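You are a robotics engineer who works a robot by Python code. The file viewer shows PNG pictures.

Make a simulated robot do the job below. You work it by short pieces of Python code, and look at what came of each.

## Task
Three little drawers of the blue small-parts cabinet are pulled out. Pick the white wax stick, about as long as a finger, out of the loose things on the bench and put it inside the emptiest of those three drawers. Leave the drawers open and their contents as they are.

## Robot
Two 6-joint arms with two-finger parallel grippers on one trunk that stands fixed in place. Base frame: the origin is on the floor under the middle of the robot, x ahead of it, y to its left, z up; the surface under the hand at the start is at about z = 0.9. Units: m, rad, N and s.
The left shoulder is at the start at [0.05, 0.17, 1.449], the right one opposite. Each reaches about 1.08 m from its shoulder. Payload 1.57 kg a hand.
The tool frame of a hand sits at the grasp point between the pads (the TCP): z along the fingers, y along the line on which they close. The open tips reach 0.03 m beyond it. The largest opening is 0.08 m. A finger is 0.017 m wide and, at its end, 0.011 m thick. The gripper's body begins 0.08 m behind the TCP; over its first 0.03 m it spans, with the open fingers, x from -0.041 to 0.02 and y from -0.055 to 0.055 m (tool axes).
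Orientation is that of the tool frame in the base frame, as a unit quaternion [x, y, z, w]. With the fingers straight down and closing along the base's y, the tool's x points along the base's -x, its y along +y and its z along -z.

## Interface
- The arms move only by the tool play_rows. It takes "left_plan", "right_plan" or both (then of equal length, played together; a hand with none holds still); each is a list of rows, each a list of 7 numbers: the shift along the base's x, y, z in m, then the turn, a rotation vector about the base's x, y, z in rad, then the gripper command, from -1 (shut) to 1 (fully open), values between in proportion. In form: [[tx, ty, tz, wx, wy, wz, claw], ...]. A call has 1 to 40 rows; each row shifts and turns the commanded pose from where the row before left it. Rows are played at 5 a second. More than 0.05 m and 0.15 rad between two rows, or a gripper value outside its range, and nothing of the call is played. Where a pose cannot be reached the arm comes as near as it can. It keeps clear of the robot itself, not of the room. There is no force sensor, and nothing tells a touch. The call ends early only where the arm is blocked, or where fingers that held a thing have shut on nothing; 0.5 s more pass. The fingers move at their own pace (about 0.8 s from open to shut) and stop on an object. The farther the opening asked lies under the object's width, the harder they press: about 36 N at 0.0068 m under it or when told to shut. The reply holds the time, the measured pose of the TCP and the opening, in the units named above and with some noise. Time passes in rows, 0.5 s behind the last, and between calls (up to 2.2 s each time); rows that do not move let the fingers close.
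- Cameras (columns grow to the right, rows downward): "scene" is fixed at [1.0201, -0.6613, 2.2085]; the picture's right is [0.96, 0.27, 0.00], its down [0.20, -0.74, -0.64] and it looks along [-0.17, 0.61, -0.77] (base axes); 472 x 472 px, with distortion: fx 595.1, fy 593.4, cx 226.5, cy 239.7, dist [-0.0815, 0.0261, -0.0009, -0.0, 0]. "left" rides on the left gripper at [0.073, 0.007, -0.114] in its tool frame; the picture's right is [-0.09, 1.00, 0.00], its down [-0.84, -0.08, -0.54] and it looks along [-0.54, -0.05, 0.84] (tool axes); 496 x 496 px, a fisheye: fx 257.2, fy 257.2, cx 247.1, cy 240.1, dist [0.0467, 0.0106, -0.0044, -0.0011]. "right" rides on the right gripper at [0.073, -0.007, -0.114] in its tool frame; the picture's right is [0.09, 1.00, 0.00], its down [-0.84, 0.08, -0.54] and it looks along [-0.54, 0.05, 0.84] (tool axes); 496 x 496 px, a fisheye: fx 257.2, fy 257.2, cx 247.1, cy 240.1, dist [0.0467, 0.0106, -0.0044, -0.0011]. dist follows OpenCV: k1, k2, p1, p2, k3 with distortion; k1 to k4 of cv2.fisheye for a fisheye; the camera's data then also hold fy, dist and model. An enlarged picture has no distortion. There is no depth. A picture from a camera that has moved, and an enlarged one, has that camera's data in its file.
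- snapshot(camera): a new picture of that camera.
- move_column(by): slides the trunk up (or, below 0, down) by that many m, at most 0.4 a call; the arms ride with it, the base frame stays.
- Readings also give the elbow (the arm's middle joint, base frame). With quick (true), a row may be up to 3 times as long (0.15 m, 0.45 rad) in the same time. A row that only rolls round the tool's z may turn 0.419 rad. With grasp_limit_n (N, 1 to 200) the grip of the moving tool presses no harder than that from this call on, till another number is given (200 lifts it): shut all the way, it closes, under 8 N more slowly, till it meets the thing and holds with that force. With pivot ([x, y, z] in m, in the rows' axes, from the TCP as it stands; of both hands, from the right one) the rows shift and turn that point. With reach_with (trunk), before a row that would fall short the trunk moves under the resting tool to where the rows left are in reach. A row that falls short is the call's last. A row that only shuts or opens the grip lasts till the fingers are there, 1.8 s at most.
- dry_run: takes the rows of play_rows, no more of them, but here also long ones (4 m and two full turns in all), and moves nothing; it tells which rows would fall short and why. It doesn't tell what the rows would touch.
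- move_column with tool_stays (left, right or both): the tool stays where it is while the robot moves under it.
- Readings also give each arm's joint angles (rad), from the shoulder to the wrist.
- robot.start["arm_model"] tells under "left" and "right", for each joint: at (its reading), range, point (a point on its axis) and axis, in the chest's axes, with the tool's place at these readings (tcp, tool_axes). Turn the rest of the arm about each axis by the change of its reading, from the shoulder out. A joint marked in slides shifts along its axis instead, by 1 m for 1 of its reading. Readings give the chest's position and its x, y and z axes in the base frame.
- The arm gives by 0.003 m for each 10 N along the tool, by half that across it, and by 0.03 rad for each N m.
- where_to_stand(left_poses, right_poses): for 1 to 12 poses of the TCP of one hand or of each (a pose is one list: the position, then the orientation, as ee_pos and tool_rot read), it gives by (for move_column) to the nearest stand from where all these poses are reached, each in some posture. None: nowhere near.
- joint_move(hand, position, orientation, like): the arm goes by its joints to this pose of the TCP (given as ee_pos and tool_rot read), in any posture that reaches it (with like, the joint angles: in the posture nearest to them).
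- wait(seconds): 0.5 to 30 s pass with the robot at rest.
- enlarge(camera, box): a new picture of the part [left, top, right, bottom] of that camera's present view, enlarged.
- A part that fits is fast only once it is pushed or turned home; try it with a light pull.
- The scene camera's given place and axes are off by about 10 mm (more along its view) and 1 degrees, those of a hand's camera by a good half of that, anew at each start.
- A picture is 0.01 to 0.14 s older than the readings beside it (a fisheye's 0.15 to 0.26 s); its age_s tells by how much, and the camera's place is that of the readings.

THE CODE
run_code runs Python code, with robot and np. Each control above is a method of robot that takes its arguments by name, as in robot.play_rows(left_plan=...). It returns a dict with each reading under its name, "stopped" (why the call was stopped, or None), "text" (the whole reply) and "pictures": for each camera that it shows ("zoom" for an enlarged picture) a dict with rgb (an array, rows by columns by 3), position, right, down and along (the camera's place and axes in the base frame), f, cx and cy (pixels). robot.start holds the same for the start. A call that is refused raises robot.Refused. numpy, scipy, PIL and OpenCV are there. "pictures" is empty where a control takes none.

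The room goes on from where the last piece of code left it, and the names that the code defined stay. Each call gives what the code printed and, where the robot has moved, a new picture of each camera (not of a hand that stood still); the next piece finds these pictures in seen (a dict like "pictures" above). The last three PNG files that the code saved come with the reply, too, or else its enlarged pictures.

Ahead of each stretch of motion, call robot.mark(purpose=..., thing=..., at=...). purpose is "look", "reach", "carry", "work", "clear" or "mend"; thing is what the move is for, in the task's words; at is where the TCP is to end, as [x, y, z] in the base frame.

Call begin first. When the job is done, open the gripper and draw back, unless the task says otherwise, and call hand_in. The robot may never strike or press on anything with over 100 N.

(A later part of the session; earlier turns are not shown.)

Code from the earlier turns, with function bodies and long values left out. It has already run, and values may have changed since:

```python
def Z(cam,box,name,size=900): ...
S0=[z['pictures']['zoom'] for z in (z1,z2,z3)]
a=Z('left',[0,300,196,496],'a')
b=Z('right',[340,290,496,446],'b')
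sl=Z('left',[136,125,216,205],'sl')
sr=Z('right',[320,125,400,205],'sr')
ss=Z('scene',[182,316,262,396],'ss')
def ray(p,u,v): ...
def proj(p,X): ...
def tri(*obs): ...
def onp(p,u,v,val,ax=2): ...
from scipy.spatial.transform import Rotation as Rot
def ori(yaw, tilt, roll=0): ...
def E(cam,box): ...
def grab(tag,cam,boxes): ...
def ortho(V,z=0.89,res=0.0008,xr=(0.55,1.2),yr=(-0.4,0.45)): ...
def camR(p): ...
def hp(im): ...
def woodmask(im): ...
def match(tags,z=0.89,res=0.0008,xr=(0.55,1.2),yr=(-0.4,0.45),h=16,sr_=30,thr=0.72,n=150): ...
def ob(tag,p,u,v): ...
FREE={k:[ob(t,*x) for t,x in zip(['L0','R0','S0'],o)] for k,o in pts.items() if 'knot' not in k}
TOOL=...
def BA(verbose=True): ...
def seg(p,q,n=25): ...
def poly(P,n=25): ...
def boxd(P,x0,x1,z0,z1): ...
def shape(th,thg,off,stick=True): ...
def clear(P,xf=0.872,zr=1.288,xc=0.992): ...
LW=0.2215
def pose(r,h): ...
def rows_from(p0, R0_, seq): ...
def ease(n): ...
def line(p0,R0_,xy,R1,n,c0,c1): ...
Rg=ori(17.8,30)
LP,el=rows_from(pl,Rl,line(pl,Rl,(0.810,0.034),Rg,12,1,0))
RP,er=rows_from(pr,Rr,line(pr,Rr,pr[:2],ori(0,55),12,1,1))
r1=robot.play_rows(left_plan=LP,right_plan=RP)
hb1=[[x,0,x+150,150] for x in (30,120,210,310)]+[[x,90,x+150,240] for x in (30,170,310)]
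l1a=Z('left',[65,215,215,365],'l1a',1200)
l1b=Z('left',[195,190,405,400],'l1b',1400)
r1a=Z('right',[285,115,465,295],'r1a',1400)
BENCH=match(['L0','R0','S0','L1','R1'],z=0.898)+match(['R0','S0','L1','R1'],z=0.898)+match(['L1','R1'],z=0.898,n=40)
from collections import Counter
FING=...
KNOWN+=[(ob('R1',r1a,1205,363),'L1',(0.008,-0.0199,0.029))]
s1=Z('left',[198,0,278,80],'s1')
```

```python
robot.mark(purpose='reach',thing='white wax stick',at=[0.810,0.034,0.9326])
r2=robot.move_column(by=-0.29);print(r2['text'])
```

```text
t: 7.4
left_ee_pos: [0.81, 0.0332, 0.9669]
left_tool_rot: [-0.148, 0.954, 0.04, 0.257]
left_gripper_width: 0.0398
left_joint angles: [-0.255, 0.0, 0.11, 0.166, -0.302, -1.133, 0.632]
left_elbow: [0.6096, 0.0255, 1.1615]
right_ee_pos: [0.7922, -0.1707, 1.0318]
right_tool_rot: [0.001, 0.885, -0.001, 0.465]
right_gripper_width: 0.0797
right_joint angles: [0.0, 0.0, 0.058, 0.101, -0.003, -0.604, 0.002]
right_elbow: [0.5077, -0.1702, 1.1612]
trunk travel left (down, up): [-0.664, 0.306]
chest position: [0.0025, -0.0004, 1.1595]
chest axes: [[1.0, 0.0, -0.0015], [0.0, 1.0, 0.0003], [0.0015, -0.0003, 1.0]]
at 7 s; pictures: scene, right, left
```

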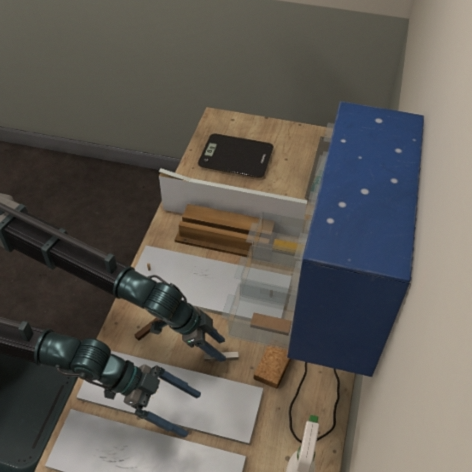

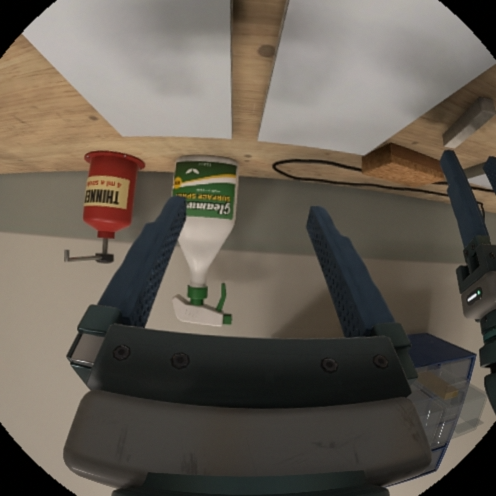

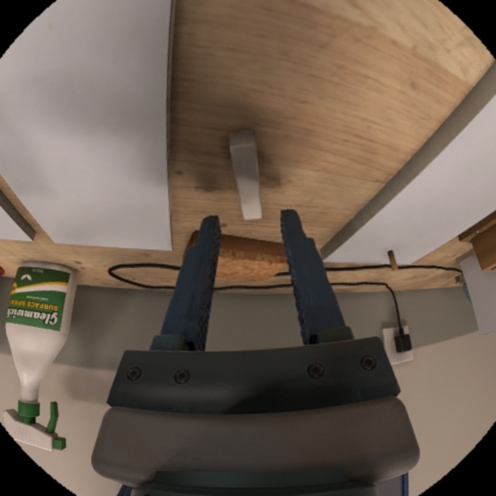

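```python
grab('L2','left',[[160,100,340,280]]);grab('R2','right',[[400,80,496,200]])
TOOL['L2']=pose(r2,'left');TOOL['R2']=pose(r2,'right')
l2=Z('left',[185,115,315,245],'l2',1000)
r2z=Z('right',[410,90,496,176],'r2',1000)
```

```text
l2 {'position': array([0.6935, 0.0028, 1.0283]), 'right': array([-0.2272,  0.9727,  0.0472]), 'down': array([0.454 , 0.0629, 0.8888]), 'along': array([ 0.8616,  0.2234, -0.4559]), 'f': np.float64(896.9), 'cx': np.float64(236.3), 'cy': np.float64(478.2), 'age_s': np.float64(0.158), 'rgb': (496, 496, 3), 'S': np.float64(2.0161)}
r2 {'position': array([ 0.6574, -0.1768,  1.0364]), 'right': array([-0.0522,  0.9957, -0.0758]), 'down': array([0.0317, 0.0775, 0.9965]), 'along': array([ 0.9981,  0.0496, -0.0356]), 'f': np.float64(601.6), 'cx': np.float64(-439.9), 'cy': np.float64(616.4), 'age_s': np.float64(0.18), 'rgb': (496, 496, 3), 'S': np.float64(2.0161)}
at 7 s; pictures: l2.png, r2.png
```

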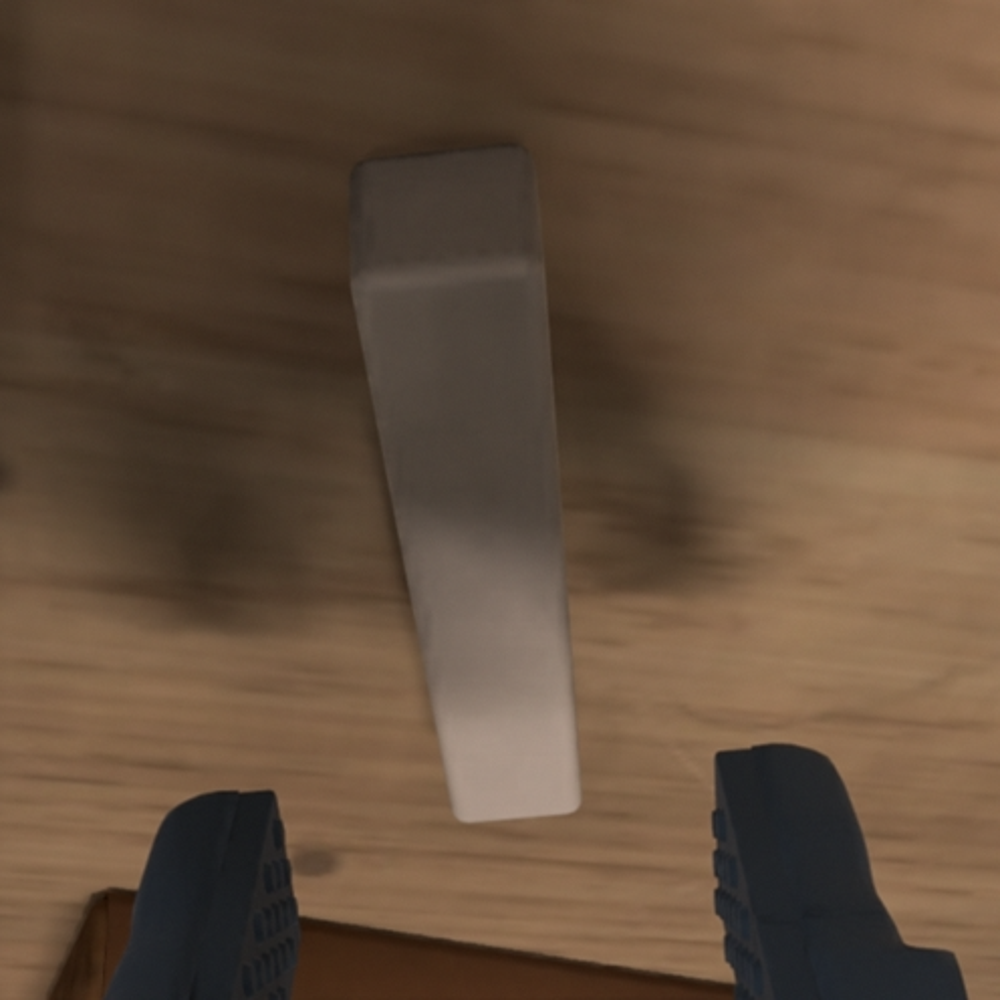

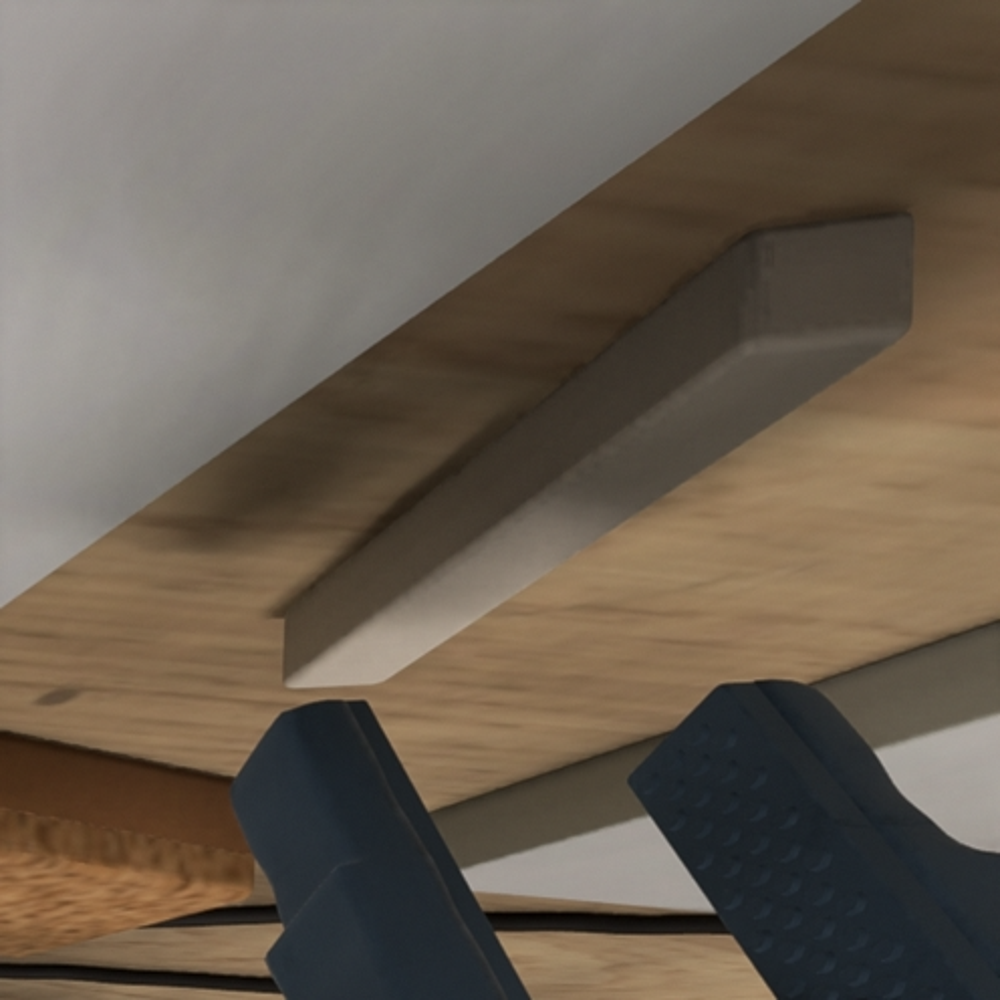

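```python
FREE['near-right']+=[ob('L1',s1,393,238),ob('L2',l2,350,282),ob('R2',r2z,748,345)]
FREE['near-left']+=[ob('L1',s1,481,228),ob('L2',l2,545,264),ob('R2',r2z,912,330)]
FREE['far-right']+=[ob('L1',s1,455,781),ob('L2',l2,455,824),ob('R2',r2z,282,688)]
FREE['far-left']+=[ob('L1',s1,523,773),ob('L2',l2,581,812),ob('R2',r2z,380,684)]
FREE['near-right bottom']=[ob('L2',l2,350,163),ob('R2',r2z,748,231)]
FREE['near-left bottom']=[ob('L2',l2,528,143),ob('R2',r2z,913,211)]
FREE['knot2']=[ob('L0',sl,574,879),ob('R0',sr,228,830),ob('S0',ss,784,581),ob('L2',l2,315,861),ob('R2',r2z,59,696)]
FREE['tip-']=[ob('L2',l2,274,791),ob('R2',r2z,366,700)]
FREE['tip+']=[ob('L2',l2,715,752),ob('R2',r2z,720,684)]
FING+=[(ob('L2',l2,274,791),'L2',(1,-.0199)),(ob('L2',l2,715,752),'L2',(1,.0199)),(ob('R2',r2z,366,700),'L2',(1,-.0199)),(ob('R2',r2z,720,684),'L2',(1,.0199)),(ob('R2',r2z,627,779),'L2',(-1,.0199))]
XB,PB,PT=BA()
```

```text
cost 191.98939769168467 1629
[[ 0.0031 -0.0055  0.0023 -0.0014 -0.0035 -0.0146]
 [-0.0033 -0.0037  0.0095  0.0001  0.0019 -0.0077]
 [ 0.011   0.0025  0.006   0.0048 -0.0032 -0.0004]]
sd [[0.0015 0.0018 0.0017 0.0006 0.0006 0.0007]
 [0.0015 0.0018 0.0015 0.0006 0.0006 0.0007]
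 [0.0011 0.0016 0.0015 0.0022 0.0017 0.0022]]
bench 0.8999907289374399 0.0007797536711805509 [ 0.0004 -0.0011]
near-right [0.7829 0.0174 0.9147] [0.0003, 0.0003, 0.0002, 0.0002, 0.0005, 0.0002]
near-left [0.7785 0.032  0.9147] [0.0001, 0.0003, 0.0005, 0.0005, 0.0002, 0.0004]
far-right [0.8632 0.0433 0.9147] [0.0001, 0.0002, 0.0001, 0.0001, 0.0004, 0.0004]
far-left [0.8585 0.0579 0.9148] [0.0002, 0.0005, 0.0003, 0.0001, 0.0002, 0.0001]
d1 top -y [ 0.8722 -0.0887  1.2899] [0.0004, 0.0003, 0.0002]
d1 top +y [ 0.8722 -0.0028  1.2897] [0.0007, 0.0008, 0.0004]
d2 top +y [0.8708 0.0924 1.2899] [0.0005, 0.0005]
h1 -y [ 0.8543 -0.0739  1.2657] [0.0002, 0.0004, 0.0004, 0.0006]
h1 +y [ 0.8542 -0.0185  1.2659] [0.0002, 0.0001, 0.0001]
h2 -y [0.8547 0.023  1.2661] [0.0002, 0.0002, 0.0002]
h3 +y [0.8544 0.1755 1.2654] [0.0004, 0.0004]
d3 top +y [0.872  0.1899 1.2903] [0.0002, 0.0002]
brown near -y [ 0.9079 -0.0598  1.2436] [0.0002, 0.0004, 0.0004]
brown near +y [ 0.9083 -0.032   1.2433] [0.0002, 0.0002, 0.0001]
brown far -y [ 0.9825 -0.0598  1.2441] [0.0002, 0.0002, 0.0003]
brown far +y [ 0.9819 -0.0319  1.2439] [0.0006, 0.001, 0.0005]
brown near -y bottom [ 0.9081 -0.0599  1.2324] [0.0001, 0.0003, 0.0004]
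rail1 -y [ 0.9898 -0.0927  1.297 ] [0.0003, 0.0005, 0.0003]
rail1 +y [0.9893 0.2913 1.297 ] [0.0006, 0.0006]
rail2 -y [ 0.9891 -0.0925  1.37  ] [0.0005, 0.0005]
rail1 div2 [0.9923 0.0998 1.2969] [0.0001, 0.0006, 0.0005]
socket [1.1492 0.4236 0.9857] [0.0004, 0.0004]
near-right bottom [0.7831 0.0172 0.9005] [0.0001, 0.0001]
near-left bottom [0.7789 0.0317 0.9001] [0.0, 0.0]
knot2 [0.9005 0.0314 0.8994] [0.0006, 0.0003, 0.0002, 0.0002, 0.0006]
tip- [0.8232 0.0159 0.9384] [0.0, 0.0]
tip+ [0.8108 0.0554 0.9384] [0.0002, 0.0002]
at 7 s; pictures: none, as the robot has not moved
```

```python
r3=robot.move_column(by=-0.035);print(r3['left_ee_pos'],r3['stopped'])
r4=robot.play_rows(left_plan=[[0,0,0,0,0,0,-1]],grasp_limit_n=18);print(r4['text'])
l4=Z('left',[185,150,315,280],'l4',1000)
r4z=Z('right',[410,110,496,196],'r4',1000)
```

```text
[0.8088, 0.0334, 0.9312] None
t: 10.4
left_ee_pos: [0.8089, 0.0336, 0.9312]
left_tool_rot: [-0.148, 0.954, 0.043, 0.258]
left_gripper_width: 0.0151
left_joint angles: [-0.255, 0.0, 0.11, 0.164, -0.305, -1.133, 0.632]
left_elbow: [0.6072, 0.0237, 1.1214]
right_ee_pos: [0.7907, -0.1701, 0.9964]
right_tool_rot: [0.0, 0.885, 0.0, 0.465]
right_gripper_width: 0.0797
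right_joint angles: [0.0, 0.0, 0.058, 0.101, -0.003, -0.604, 0.002]
right_elbow: [0.5083, -0.1697, 1.1257]
left joints allow a turn about the tool's z of: [3.491, -2.269]
trunk travel left (down, up): [-0.629, 0.341]
chest position: [0.0021, -0.0004, 1.1235]
chest axes: [[1.0, 0.0, -0.0014], [0.0, 1.0, 0.0003], [0.0014, -0.0003, 1.0]]
l4 {'position': array([0.6921, 0.0043, 0.9945]), 'right': array([-0.2277,  0.9725,  0.0499]), 'down': array([0.4539, 0.0607, 0.889 ]), 'along': array([ 0.8615,  0.2251, -0.4552]), 'f': np.float64(929.3), 'cx': np.float64(236.3), 'cy': np.float64(346.1), 'age_s': np.float64(0.157), 'rgb': (496, 496, 3), 'S': np.float64(2.0161)}
r4 {'position': array([ 0.6554, -0.1765,  1.0019]), 'right': array([-0.0499,  0.9959, -0.0751]), 'down': array([0.0307, 0.0767, 0.9965]), 'along': array([ 0.9983,  0.0474, -0.0344]), 'f': np.float64(645.0), 'cx': np.float64(-466.3), 'cy': np.float64(562.3), 'age_s': np.float64(0.179), 'rgb': (496, 496, 3), 'S': np.float64(2.0161)}
at 10 s; pictures: scene, right, left, l4.png, r4.png
```

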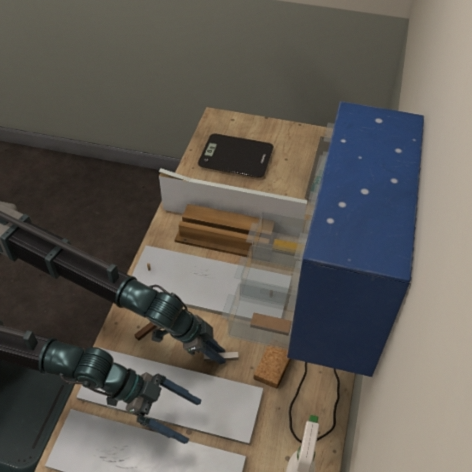

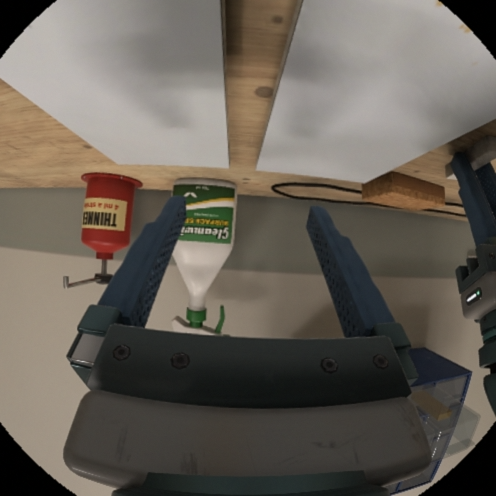

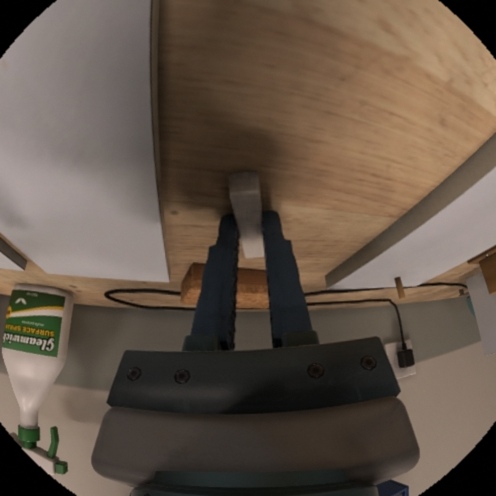

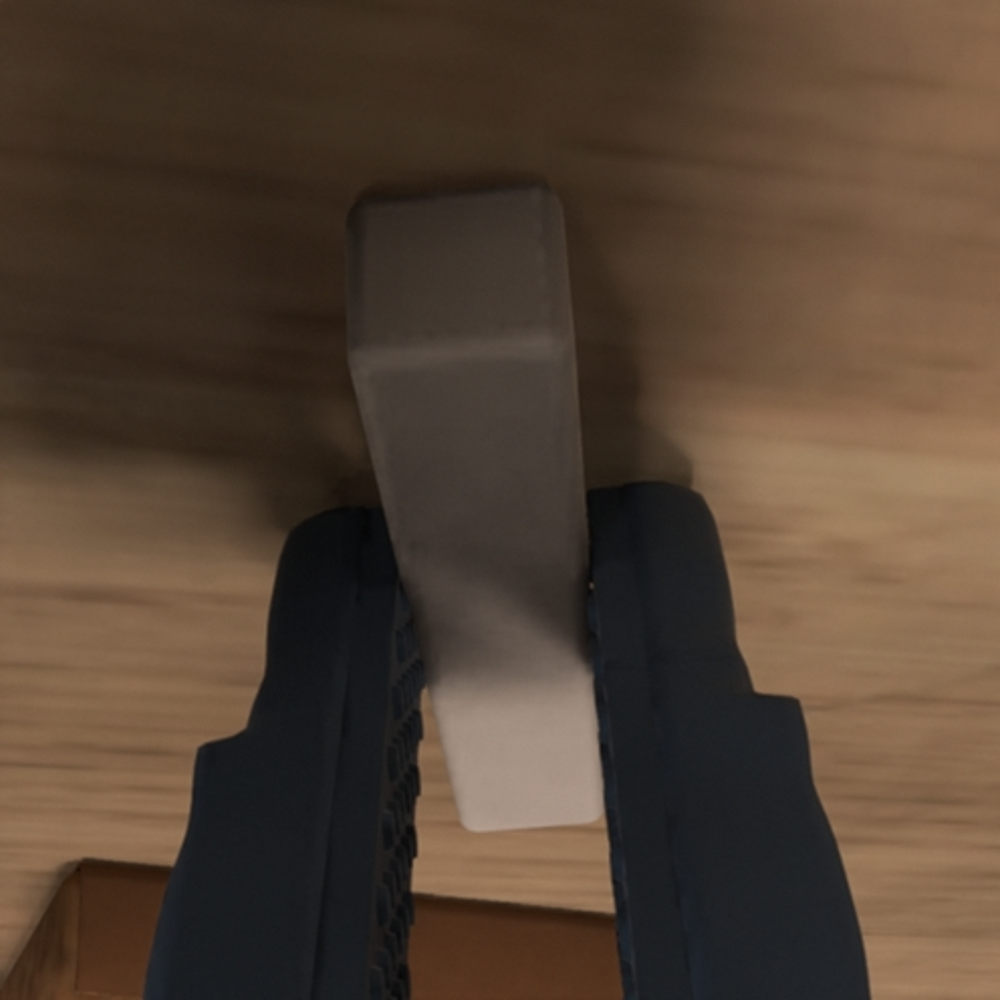

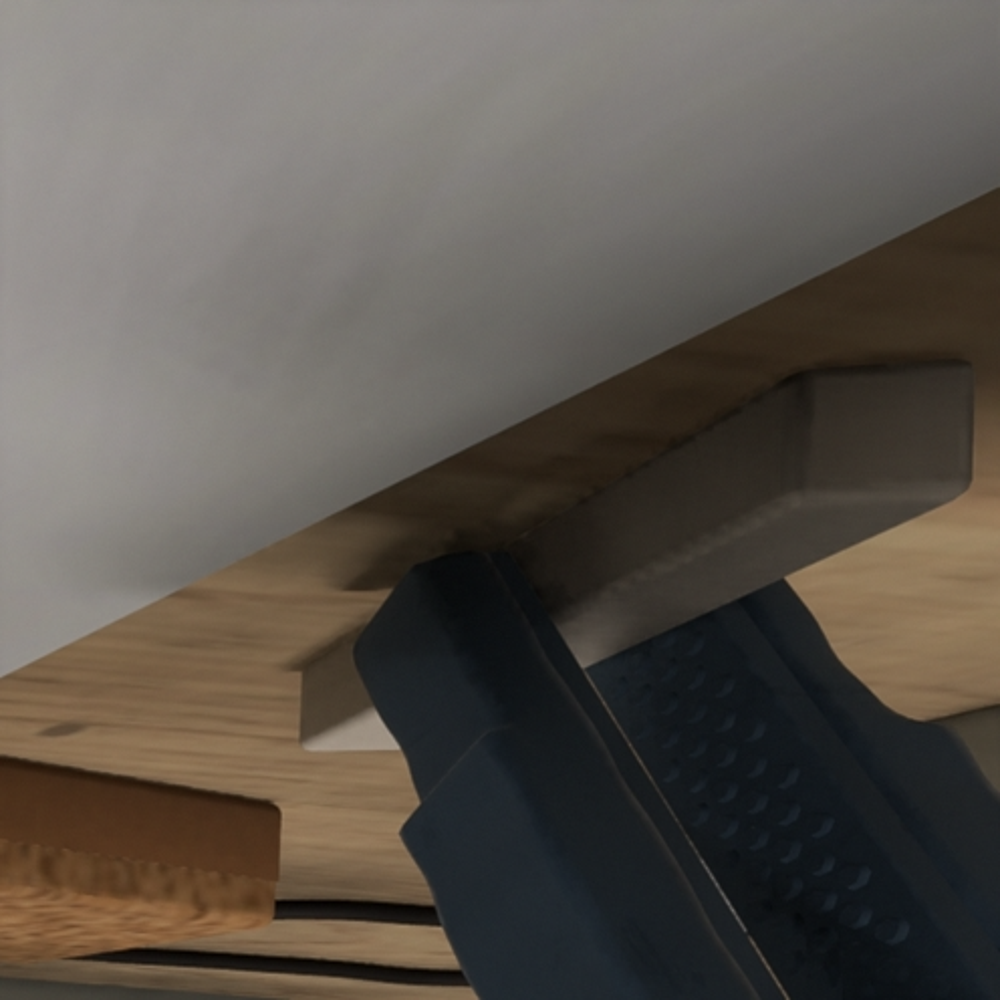

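```python
pg=np.array([0.8089,0.0335,0.9313]);Rgm=Rot.from_quat(r4['left_tool_rot'])
cs_t=Rgm.inv().apply(np.array([0.8208,0.0376,0.9074])-pg);print('stick centre in tool',cs_t)
def shape2(th,stick=True,c_t=None,thg=30.1):
    c_t=cs_t if c_t is None else c_t
    P,az=shape(th,30,0,False)
    if stick:
        t=np.radians(th);ax=np.array([-np.cos(t),-np.sin(t)])
        ph=np.radians(th-thg);u=np.array([np.cos(ph),np.sin(ph)]);w=np.array([-np.sin(ph),np.cos(ph)])
        c=c_t[0]*ax+c_t[2]*az
        P=np.concatenate([P,poly([c-.0425*u-.0075*w,c+.0425*u-.0075*w,c+.0425*u+.0075*w,c-.0425*u+.0075*w],40)])
    return P
def clr(P): return min(clear(P,0.8715,1.290,0.9915),boxd(P,0.989,1.2,1.294,1.52))
zw=0.9313+LW*np.cos(np.radians(30.1))+0.334
for th in (68,66,64,62,60,58,56,54,52,50,48,46,42,38,34,30):
    z=zw-LW*np.cos(np.radians(th));P=shape2(th)
    print(th,round(z,4),' '.join(f'{x:.3f}:{clr(P+[x,z])*1e3:3.0f}' for x in [.80,.83,.85,.86,.87,.88,.89,.895,.90,.905,.91,.915,.92,.925,.93,.94]))
```

```text
stick centre in tool [0.0012 0.0001 0.027 ]
68 1.374 0.800: 79 0.830: 60 0.850: 48 0.860: 44 0.870: 41 0.880: 41 0.890: 34 0.895: 30 0.900: 26 0.905: 21 0.910: 16 0.915: 11 0.920:  6 0.925:  1 0.930: -4 0.940:-14
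66 1.3668 0.800: 73 0.830: 55 0.850: 43 0.860: 38 0.870: 35 0.880: 34 0.890: 35 0.895: 31 0.900: 26 0.905: 21 0.910: 16 0.915: 11 0.920:  6 0.925:  1 0.930: -4 0.940:-14
64 1.3598 0.800: 66 0.830: 50 0.850: 39 0.860: 33 0.870: 28 0.880: 27 0.890: 28 0.895: 27 0.900: 24 0.905: 21 0.910: 16 0.915: 11 0.920:  6 0.925:  1 0.930: -4 0.940:-14
62 1.3529 0.800: 60 0.830: 44 0.850: 33 0.860: 28 0.870: 23 0.880: 20 0.890: 21 0.895: 20 0.900: 17 0.905: 14 0.910: 11 0.915:  9 0.920:  6 0.925:  1 0.930: -4 0.940:-14
60 1.3462 0.800: 53 0.830: 38 0.850: 28 0.860: 23 0.870: 18 0.880: 14 0.890: 15 0.895: 16 0.900: 11 0.905:  7 0.910:  4 0.915:  1 0.920: -0 0.925: -2 0.930: -4 0.940:-14
58 1.3396 0.800: 46 0.830: 32 0.850: 22 0.860: 18 0.870: 13 0.880:  8 0.890:  9 0.895: 12 0.900: 10 0.905:  5 0.910:  0 0.915: -2 0.920: -2 0.925: -2 0.930: -4 0.940:-14
56 1.3331 0.800: 39 0.830: 25 0.850: 17 0.860: 12 0.870:  8 0.880:  4 0.890:  3 0.895:  7 0.900: 12 0.905:  9 0.910:  4 0.915: -0 0.920: -2 0.925: -2 0.930: -4 0.940:-14
54 1.3267 0.800: 31 0.830: 19 0.850: 11 0.860:  7 0.870:  3 0.880: -1 0.890: -1 0.895:  4 0.900:  8 0.905: 12 0.910:  8 0.915:  4 0.920:  4 0.925:  1 0.930: -4 0.940:-14
52 1.3206 0.800: 24 0.830: 12 0.850:  5 0.860:  2 0.870: -1 0.880: -1 0.890: -1 0.895:  0 0.900:  5 0.905: 10 0.910: 14 0.915: 11 0.920:  6 0.925:  1 0.930: -4 0.940:-14
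50 1.3146 0.800: 16 0.830:  6 0.850: -0 0.860: -1 0.870: -1 0.880: -1 0.890: -1 0.895: -1 0.900:  3 0.905:  8 0.910: 13 0.915: 12 0.920:  7 0.925:  2 0.930: -3 0.940:-12
48 1.3087 0.800: 11 0.830: -0 0.850: -1 0.860: -1 0.870: -1 0.880: -1 0.890: -1 0.895: -1 0.900:  2 0.905:  7 0.910: 12 0.915: 12 0.920:  7 0.925:  2 0.930: -3 0.940:-10
46 1.3031 0.800: 10 0.830: -1 0.850: -1 0.860: -1 0.870: -2 0.880: -2 0.890: -2 0.895: -1 0.900:  1 0.905:  6 0.910: 11 0.915: 14 0.920:  9 0.925:  4 0.930: -1 0.940: -8
42 1.2923 0.800:  4 0.830: -2 0.850: -2 0.860: -1 0.870: -1 0.880: -1 0.890: -2 0.895: -2 0.900: -0 0.905:  5 0.910: 10 0.915: 15 0.920: 13 0.925:  9 0.930:  6 0.940:  4
38 1.2824 0.800: -2 0.830: -1 0.850: -1 0.860: -2 0.870: -2 0.880: -1 0.890: -1 0.895: -1 0.900: -1 0.905:  3 0.910:  8 0.915: 13 0.920: 18 0.925: 21 0.930: 19 0.940: 18
34 1.2733 0.800:  3 0.830: -1 0.850: -2 0.860: -2 0.870: -2 0.880: -1 0.890: -1 0.895: -1 0.900: -1 0.905:  2 0.910:  7 0.915: 12 0.920: 17 0.925: 22 0.930: 26 0.940: 31
30 1.2651 0.800: 15 0.830: -0 0.850: -2 0.860: -2 0.870: -1 0.880: -1 0.890: -1 0.895: -1 0.900: -1 0.905:  0 0.910:  5 0.915: 10 0.920: 15 0.925: 20 0.930: 25 0.940: 33
at 10 s; pictures: none, as the robot has not moved
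```

```python
LP,el=rows_from(pg,Rg,line(pg,Rg,(0.765,0.0505),ori(0,64),9,-1,-1))
d=robot.dry_run(left_plan=LP)['text'];print(el,d)
if 'every row is in reach' in d:
    robot.mark(purpose='carry',thing='white wax stick',at=[0.93,0.0505,1.265])
    r5=robot.play_rows(left_plan=LP);print(r5['text'])
    if r5['stopped'] is None and 0.012<r5['left_gripper_width']<0.017 and r5['left_ee_pos'][0]<0.772:
        r6=robot.move_column(by=0.334);print(r6['text'])
    l6=Z('left',[185,150,315,280],'l6',1000)
```

```text
[0.765  0.0505 1.026 ] every row is in reach
t: 12.8
left_ee_pos: [0.7673, 0.0496, 1.0269]
left_tool_rot: [0.0, 0.846, 0.0, 0.532]
left_gripper_width: 0.0151
left_joint angles: [-0.229, 0.0, 0.038, 0.093, -0.447, -0.501, 0.499]
left_elbow: [0.4688, 0.0743, 1.1237]
right_ee_pos: [0.7907, -0.17, 0.9965]
right_tool_rot: [0.0, 0.885, 0.0, 0.465]
right_gripper_width: 0.0797
right_joint angles: [0.0, 0.0, 0.058, 0.101, -0.003, -0.604, 0.002]
right_elbow: [0.5083, -0.1697, 1.1257]
left joints allow a turn about the tool's z of: [3.491, -2.443]
trunk travel left (down, up): [-0.629, 0.341]
chest position: [0.0019, -0.0003, 1.1235]
chest axes: [[1.0, 0.0, -0.0013], [0.0, 1.0, 0.0002], [0.0013, -0.0002, 1.0]]
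t: 14.2
left_ee_pos: [0.7681, 0.05, 1.0721]
left_tool_rot: [-0.002, 0.847, -0.001, 0.532]
left_gripper_width: 0.0001
left_joint angles: [-0.227, 0.0, 0.038, 0.093, -0.44, -0.499, 0.497]
left_elbow: [0.4703, 0.0733, 1.1691]
right_ee_pos: [0.7915, -0.1699, 1.0422]
right_tool_rot: [0.0, 0.885, 0.0, 0.465]
right_gripper_width: 0.0797
right_joint angles: [0.0, 0.0, 0.058, 0.101, -0.003, -0.604, 0.002]
right_elbow: [0.5087, -0.1687, 1.1717]
trunk travel left (down, up): [-0.674, 0.296]
chest position: [0.0025, -0.0004, 1.1673]
chest axes: [[1.0, 0.0, -0.0018], [0.0, 1.0, 0.0002], [0.0018, -0.0002, 1.0]]
stopped: the held thing left the tool; the commanded pose is now the measured one
l6 {'position': array([0.6337, 0.0575, 1.056 ]), 'right': array([0.0377, 0.9961, 0.0797]), 'down': array([-0.1254, -0.0744,  0.9893]), 'along': array([ 0.9914, -0.0473,  0.122 ]), 'f': np.float64(929.3), 'cx': np.float64(236.3), 'cy': np.float64(346.1), 'age_s': np.float64(0.175), 'rgb': (496, 496, 3), 'S': np.float64(2.0161)}
at 14 s; pictures: scene, right, left, l6.png
```

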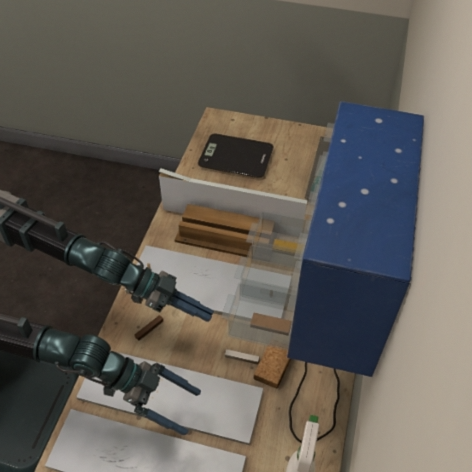

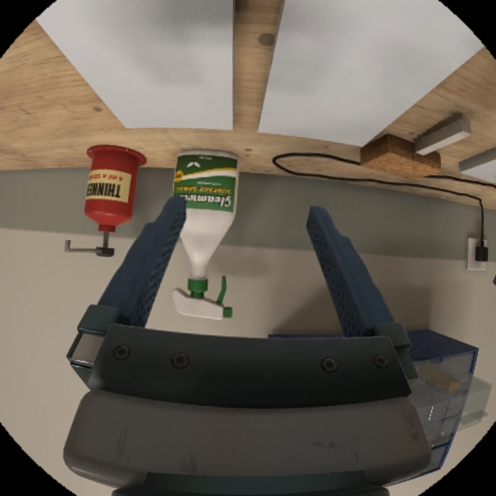

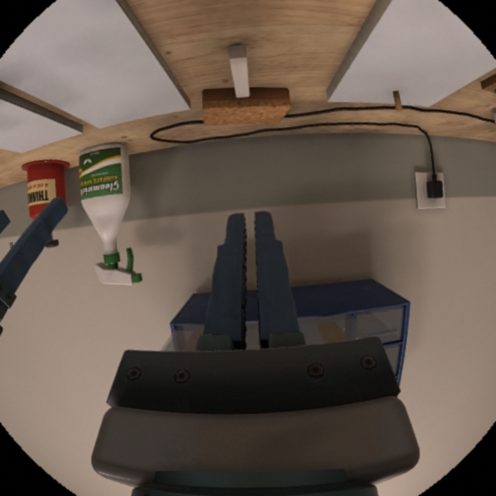

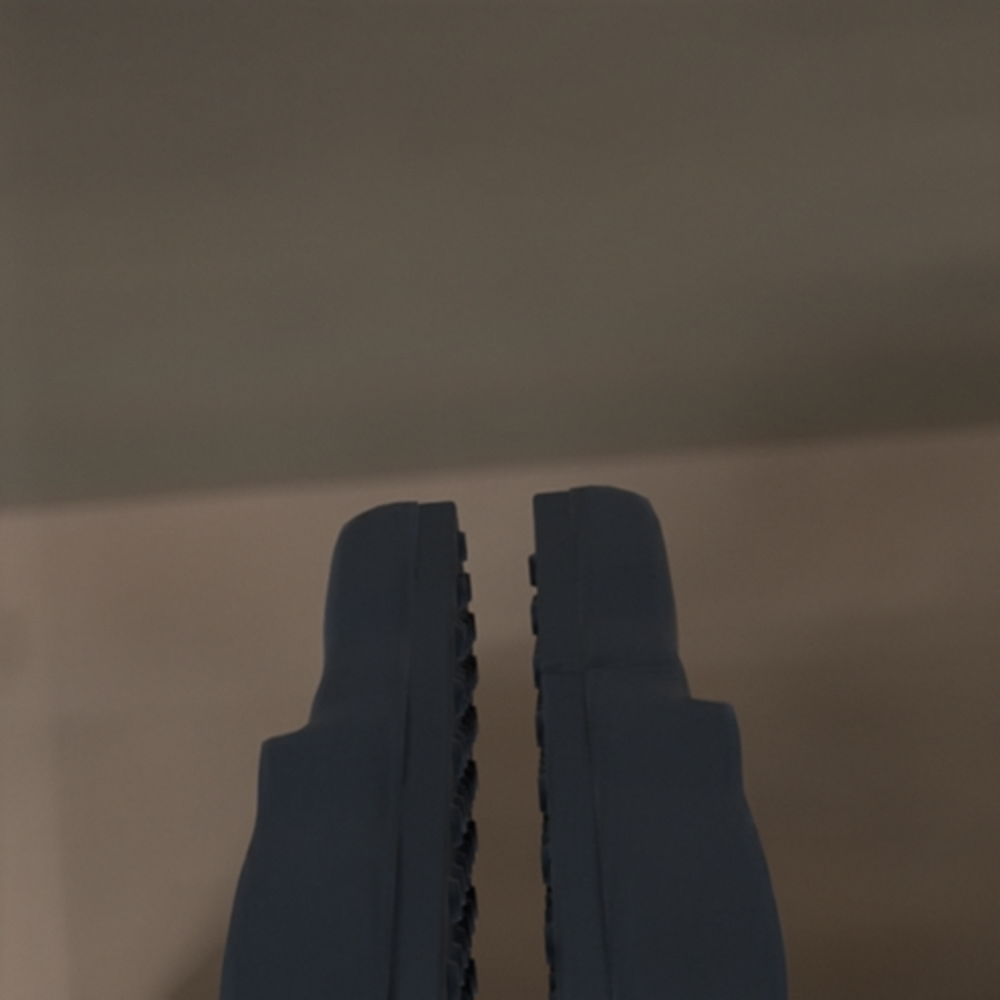

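```python
print(r5['pictures'].keys(),r6['pictures'].keys())
grab('L6','left',[[160,0,340,180]]);grab('R6','right',[[380,80,496,200]])
TOOL['L6']=pose(r6,'left');TOOL['R6']=pose(r6,'right')
l7=Z('left',[190,30,300,140],'l7',1000)
r7=Z('right',[395,95,485,185],'r7',1000)
s7=Z('scene',[215,320,295,400],'s7',1000)
```

```text
dict_keys([]) dict_keys([])
l7 {'position': array([0.6337, 0.0575, 1.056 ]), 'right': array([0.0377, 0.9961, 0.0797]), 'down': array([-0.1254, -0.0744,  0.9893]), 'along': array([ 0.9914, -0.0473,  0.122 ]), 'f': np.float64(795.4), 'cx': np.float64(256.2), 'cy': np.float64(819.3), 'age_s': np.float64(0.175), 'rgb': (496, 496, 3), 'S': np.float64(2.0161)}
r7 {'position': array([ 0.6561, -0.1761,  1.0478]), 'right': array([-0.0523,  0.9957, -0.0767]), 'down': array([0.0333, 0.0786, 0.9963]), 'along': array([ 0.9981,  0.0497, -0.0372]), 'f': np.float64(645.9), 'cx': np.float64(-416.7), 'cy': np.float64(603.6), 'age_s': np.float64(0.197), 'rgb': (496, 496, 3), 'S': np.float64(2.0161)}
s7 {'position': array([ 1.0201, -0.6613,  2.2085]), 'right': array([0.964, 0.266, 0.   ]), 'down': array([ 0.2049, -0.7425, -0.6377]), 'along': array([-0.1697,  0.6147, -0.7703]), 'f': np.float64(3453.5), 'cx': np.float64(69.2), 'cy': np.float64(-468.1), 'age_s': np.float64(0.126), 'rgb': (472, 472, 3), 'S': np.float64(2.1186)}
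at 14 s; pictures: l7.png, r7.png, s7.png
```

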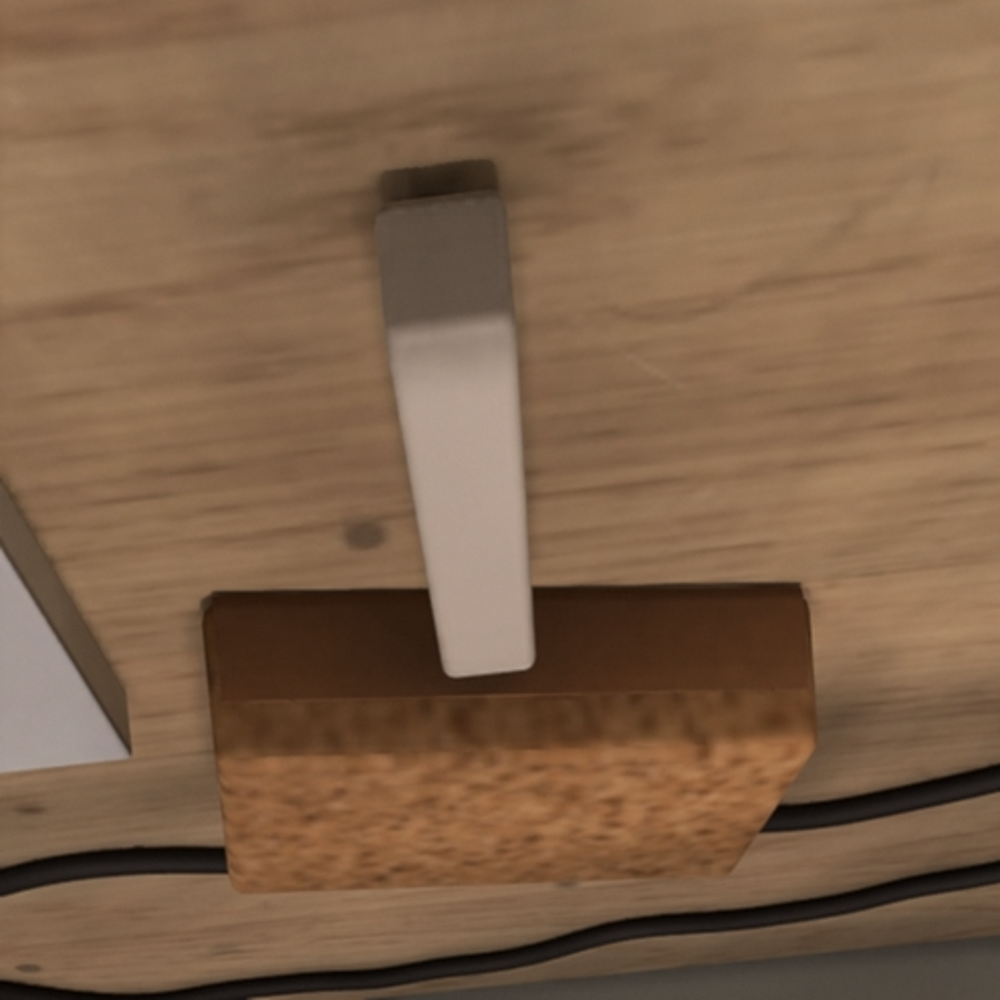

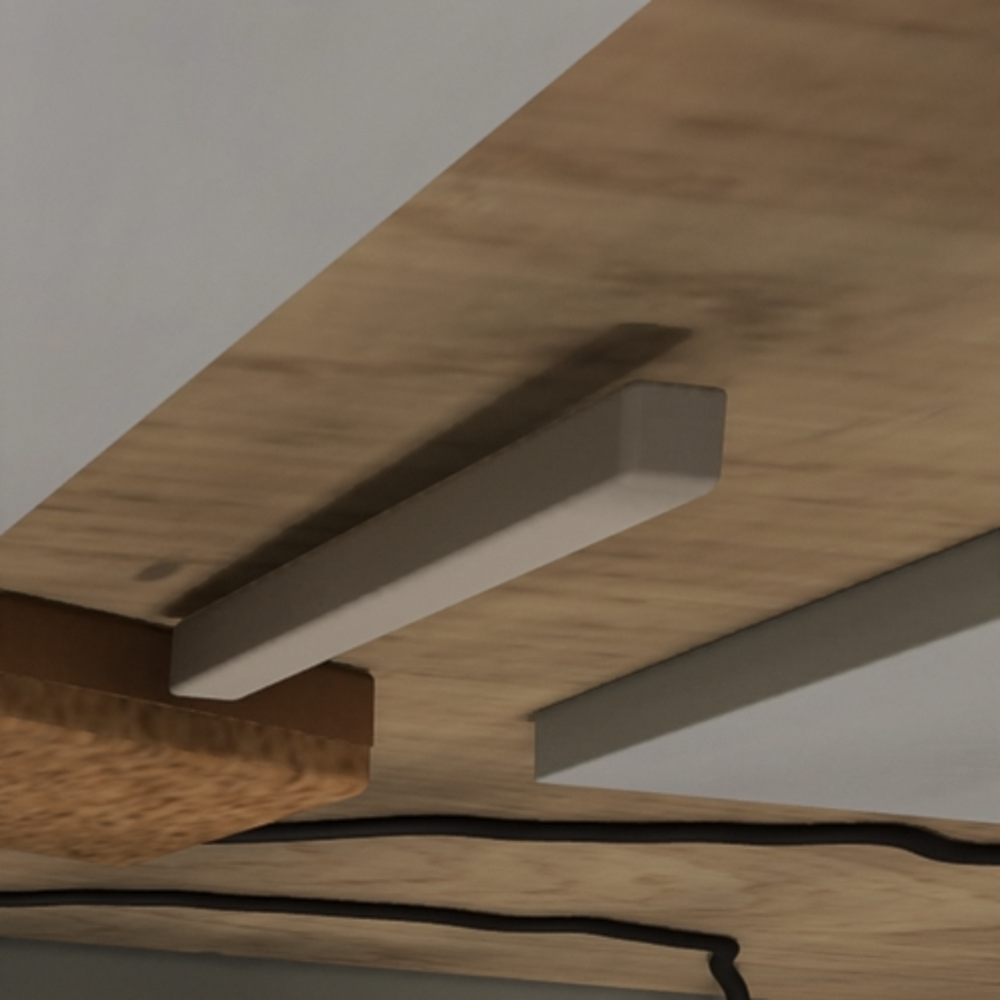

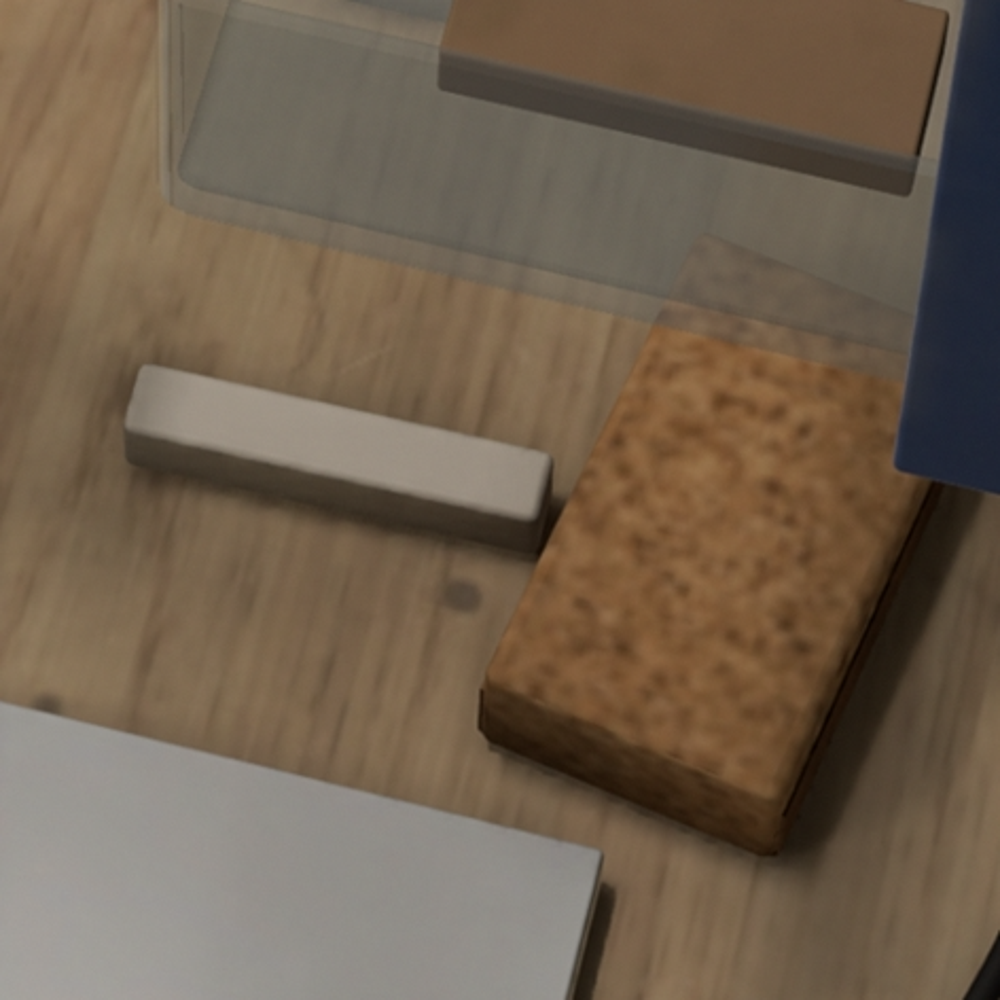

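```python
grab('L6','left',[[160,0,340,180]]);grab('R6','right',[[380,80,496,200]])
l7=Z('left',[190,30,300,140],'l7',1000)
r7=Z('right',[395,95,485,185],'r7',1000)
s7=Z('scene',[215,320,295,400],'s7',1000)
```

```text
l7 {'position': array([0.6337, 0.0575, 1.056 ]), 'right': array([0.0377, 0.9961, 0.0797]), 'down': array([-0.1254, -0.0744,  0.9893]), 'along': array([ 0.9914, -0.0473,  0.122 ]), 'f': np.float64(795.4), 'cx': np.float64(256.2), 'cy': np.float64(819.3), 'age_s': np.float64(0.175), 'rgb': (496, 496, 3), 'S': np.float64(2.0161)}
r7 {'position': array([ 0.6561, -0.1761,  1.0478]), 'right': array([-0.0523,  0.9957, -0.0767]), 'down': array([0.0333, 0.0786, 0.9963]), 'along': array([ 0.9981,  0.0497, -0.0372]), 'f': np.float64(645.9), 'cx': np.float64(-416.7), 'cy': np.float64(603.6), 'age_s': np.float64(0.197), 'rgb': (496, 496, 3), 'S': np.float64(2.0161)}
s7 {'position': array([ 1.0201, -0.6613,  2.2085]), 'right': array([0.964, 0.266, 0.   ]), 'down': array([ 0.2049, -0.7425, -0.6377]), 'along': array([-0.1697,  0.6147, -0.7703]), 'f': np.float64(3453.5), 'cx': np.float64(69.2), 'cy': np.float64(-468.1), 'age_s': np.float64(0.126), 'rgb': (472, 472, 3), 'S': np.float64(2.1186)}
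at 14 s; pictures: l7.png, r7.png, s7.png
```

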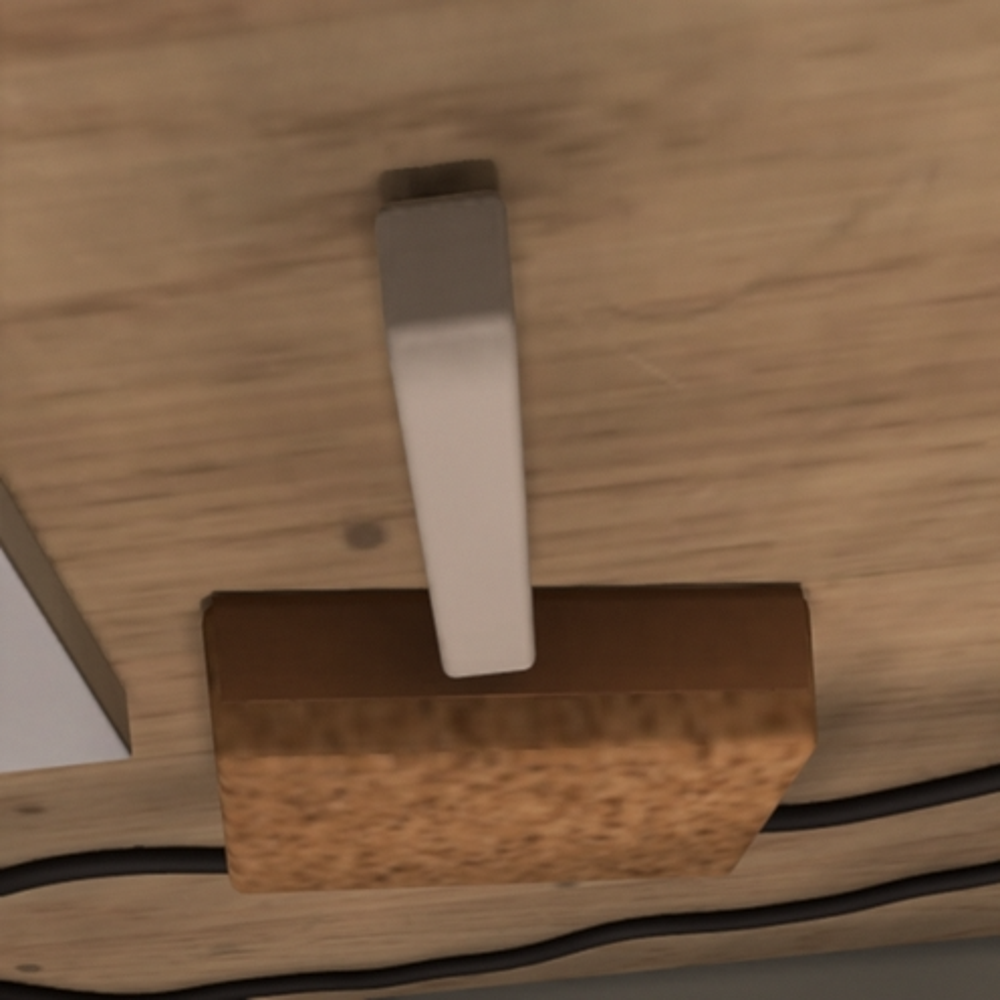

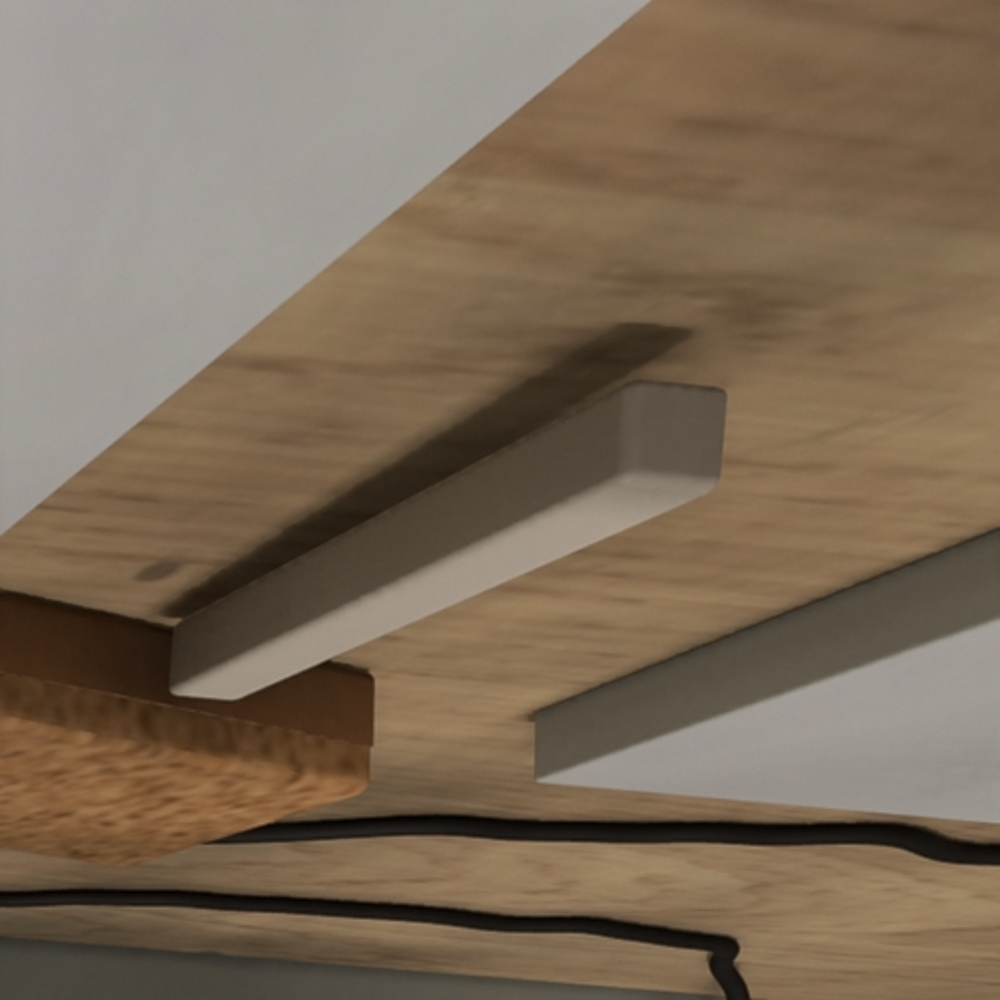

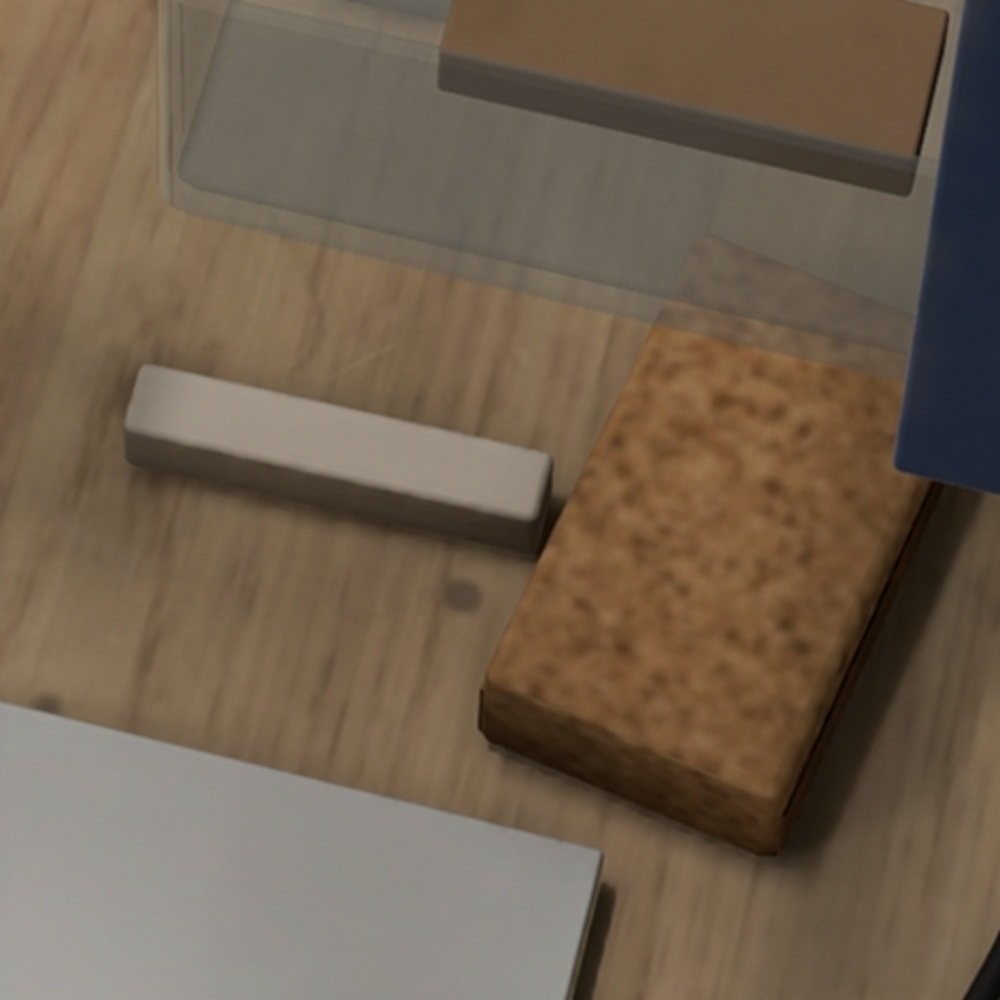

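```python
robot.mark(purpose='mend',thing='white wax stick',at=[0.86,0.048,0.93])
r8=robot.wait(seconds=1.0);print(r8['text'])
grab('L6','left',[[160,0,340,180]]);grab('R6','right',[[380,80,496,200]])
TOOL['L6']=pose(r8,'left');TOOL['R6']=pose(r8,'right')
l7=Z('left',[190,30,300,140],'l7',1000)
r7=Z('right',[395,95,485,185],'r7',1000)
s7=Z('scene',[215,320,295,400],'s7',1000)
```

```text
t: 15.2
left_ee_pos: [0.7676, 0.0505, 1.0743]
left_tool_rot: [-0.001, 0.847, 0.001, 0.532]
left_gripper_width: 0.0001
left_joint angles: [-0.229, 0.0, 0.038, 0.093, -0.447, -0.497, 0.499]
left_elbow: [0.4692, 0.0727, 1.1698]
right_ee_pos: [0.791, -0.1712, 1.0444]
right_tool_rot: [0.001, 0.885, 0.0, 0.465]
right_gripper_width: 0.0797
right_joint angles: [0.002, 0.0, 0.058, 0.101, 0.002, -0.602, -0.002]
right_elbow: [0.5093, -0.1703, 1.168]
trunk travel left (down, up): [-0.674, 0.296]
chest position: [0.0014, -0.0001, 1.1695]
chest axes: [[1.0, 0.0, -0.0012], [0.0, 1.0, 0.0002], [0.0012, -0.0002, 1.0]]
l7 {'position': array([0.6334, 0.056 , 1.0573]), 'right': array([0.0388, 0.9956, 0.0845]), 'down': array([-0.1262, -0.079 ,  0.9888]), 'along': array([ 0.9913, -0.049 ,  0.1225]), 'f': np.float64(795.4), 'cx': np.float64(256.2), 'cy': np.float64(819.3), 'age_s': np.float64(0.178), 'rgb': (496, 496, 3), 'S': np.float64(2.0161)}
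r7 {'position': array([ 0.6556, -0.1777,  1.0483]), 'right': array([-0.0516,  0.996 , -0.0737]), 'down': array([0.0314, 0.0754, 0.9967]), 'along': array([ 0.9982,  0.0492, -0.0353]), 'f': np.float64(645.9), 'cx': np.float64(-416.7), 'cy': np.float64(603.6), 'age_s': np.float64(0.2), 'rgb': (496, 496, 3), 'S': np.float64(2.0161)}
s7 {'position': array([ 1.0201, -0.6613,  2.2085]), 'right': array([0.964, 0.266, 0.   ]), 'down': array([ 0.2049, -0.7425, -0.6377]), 'along': array([-0.1697,  0.6147, -0.7703]), 'f': np.float64(3453.5), 'cx': np.float64(69.2), 'cy': np.float64(-468.1), 'age_s': np.float64(0.129), 'rgb': (472, 472, 3), 'S': np.float64(2.1186)}
at 15 s; pictures: scene, l7.png, r7.png, s7.png
```

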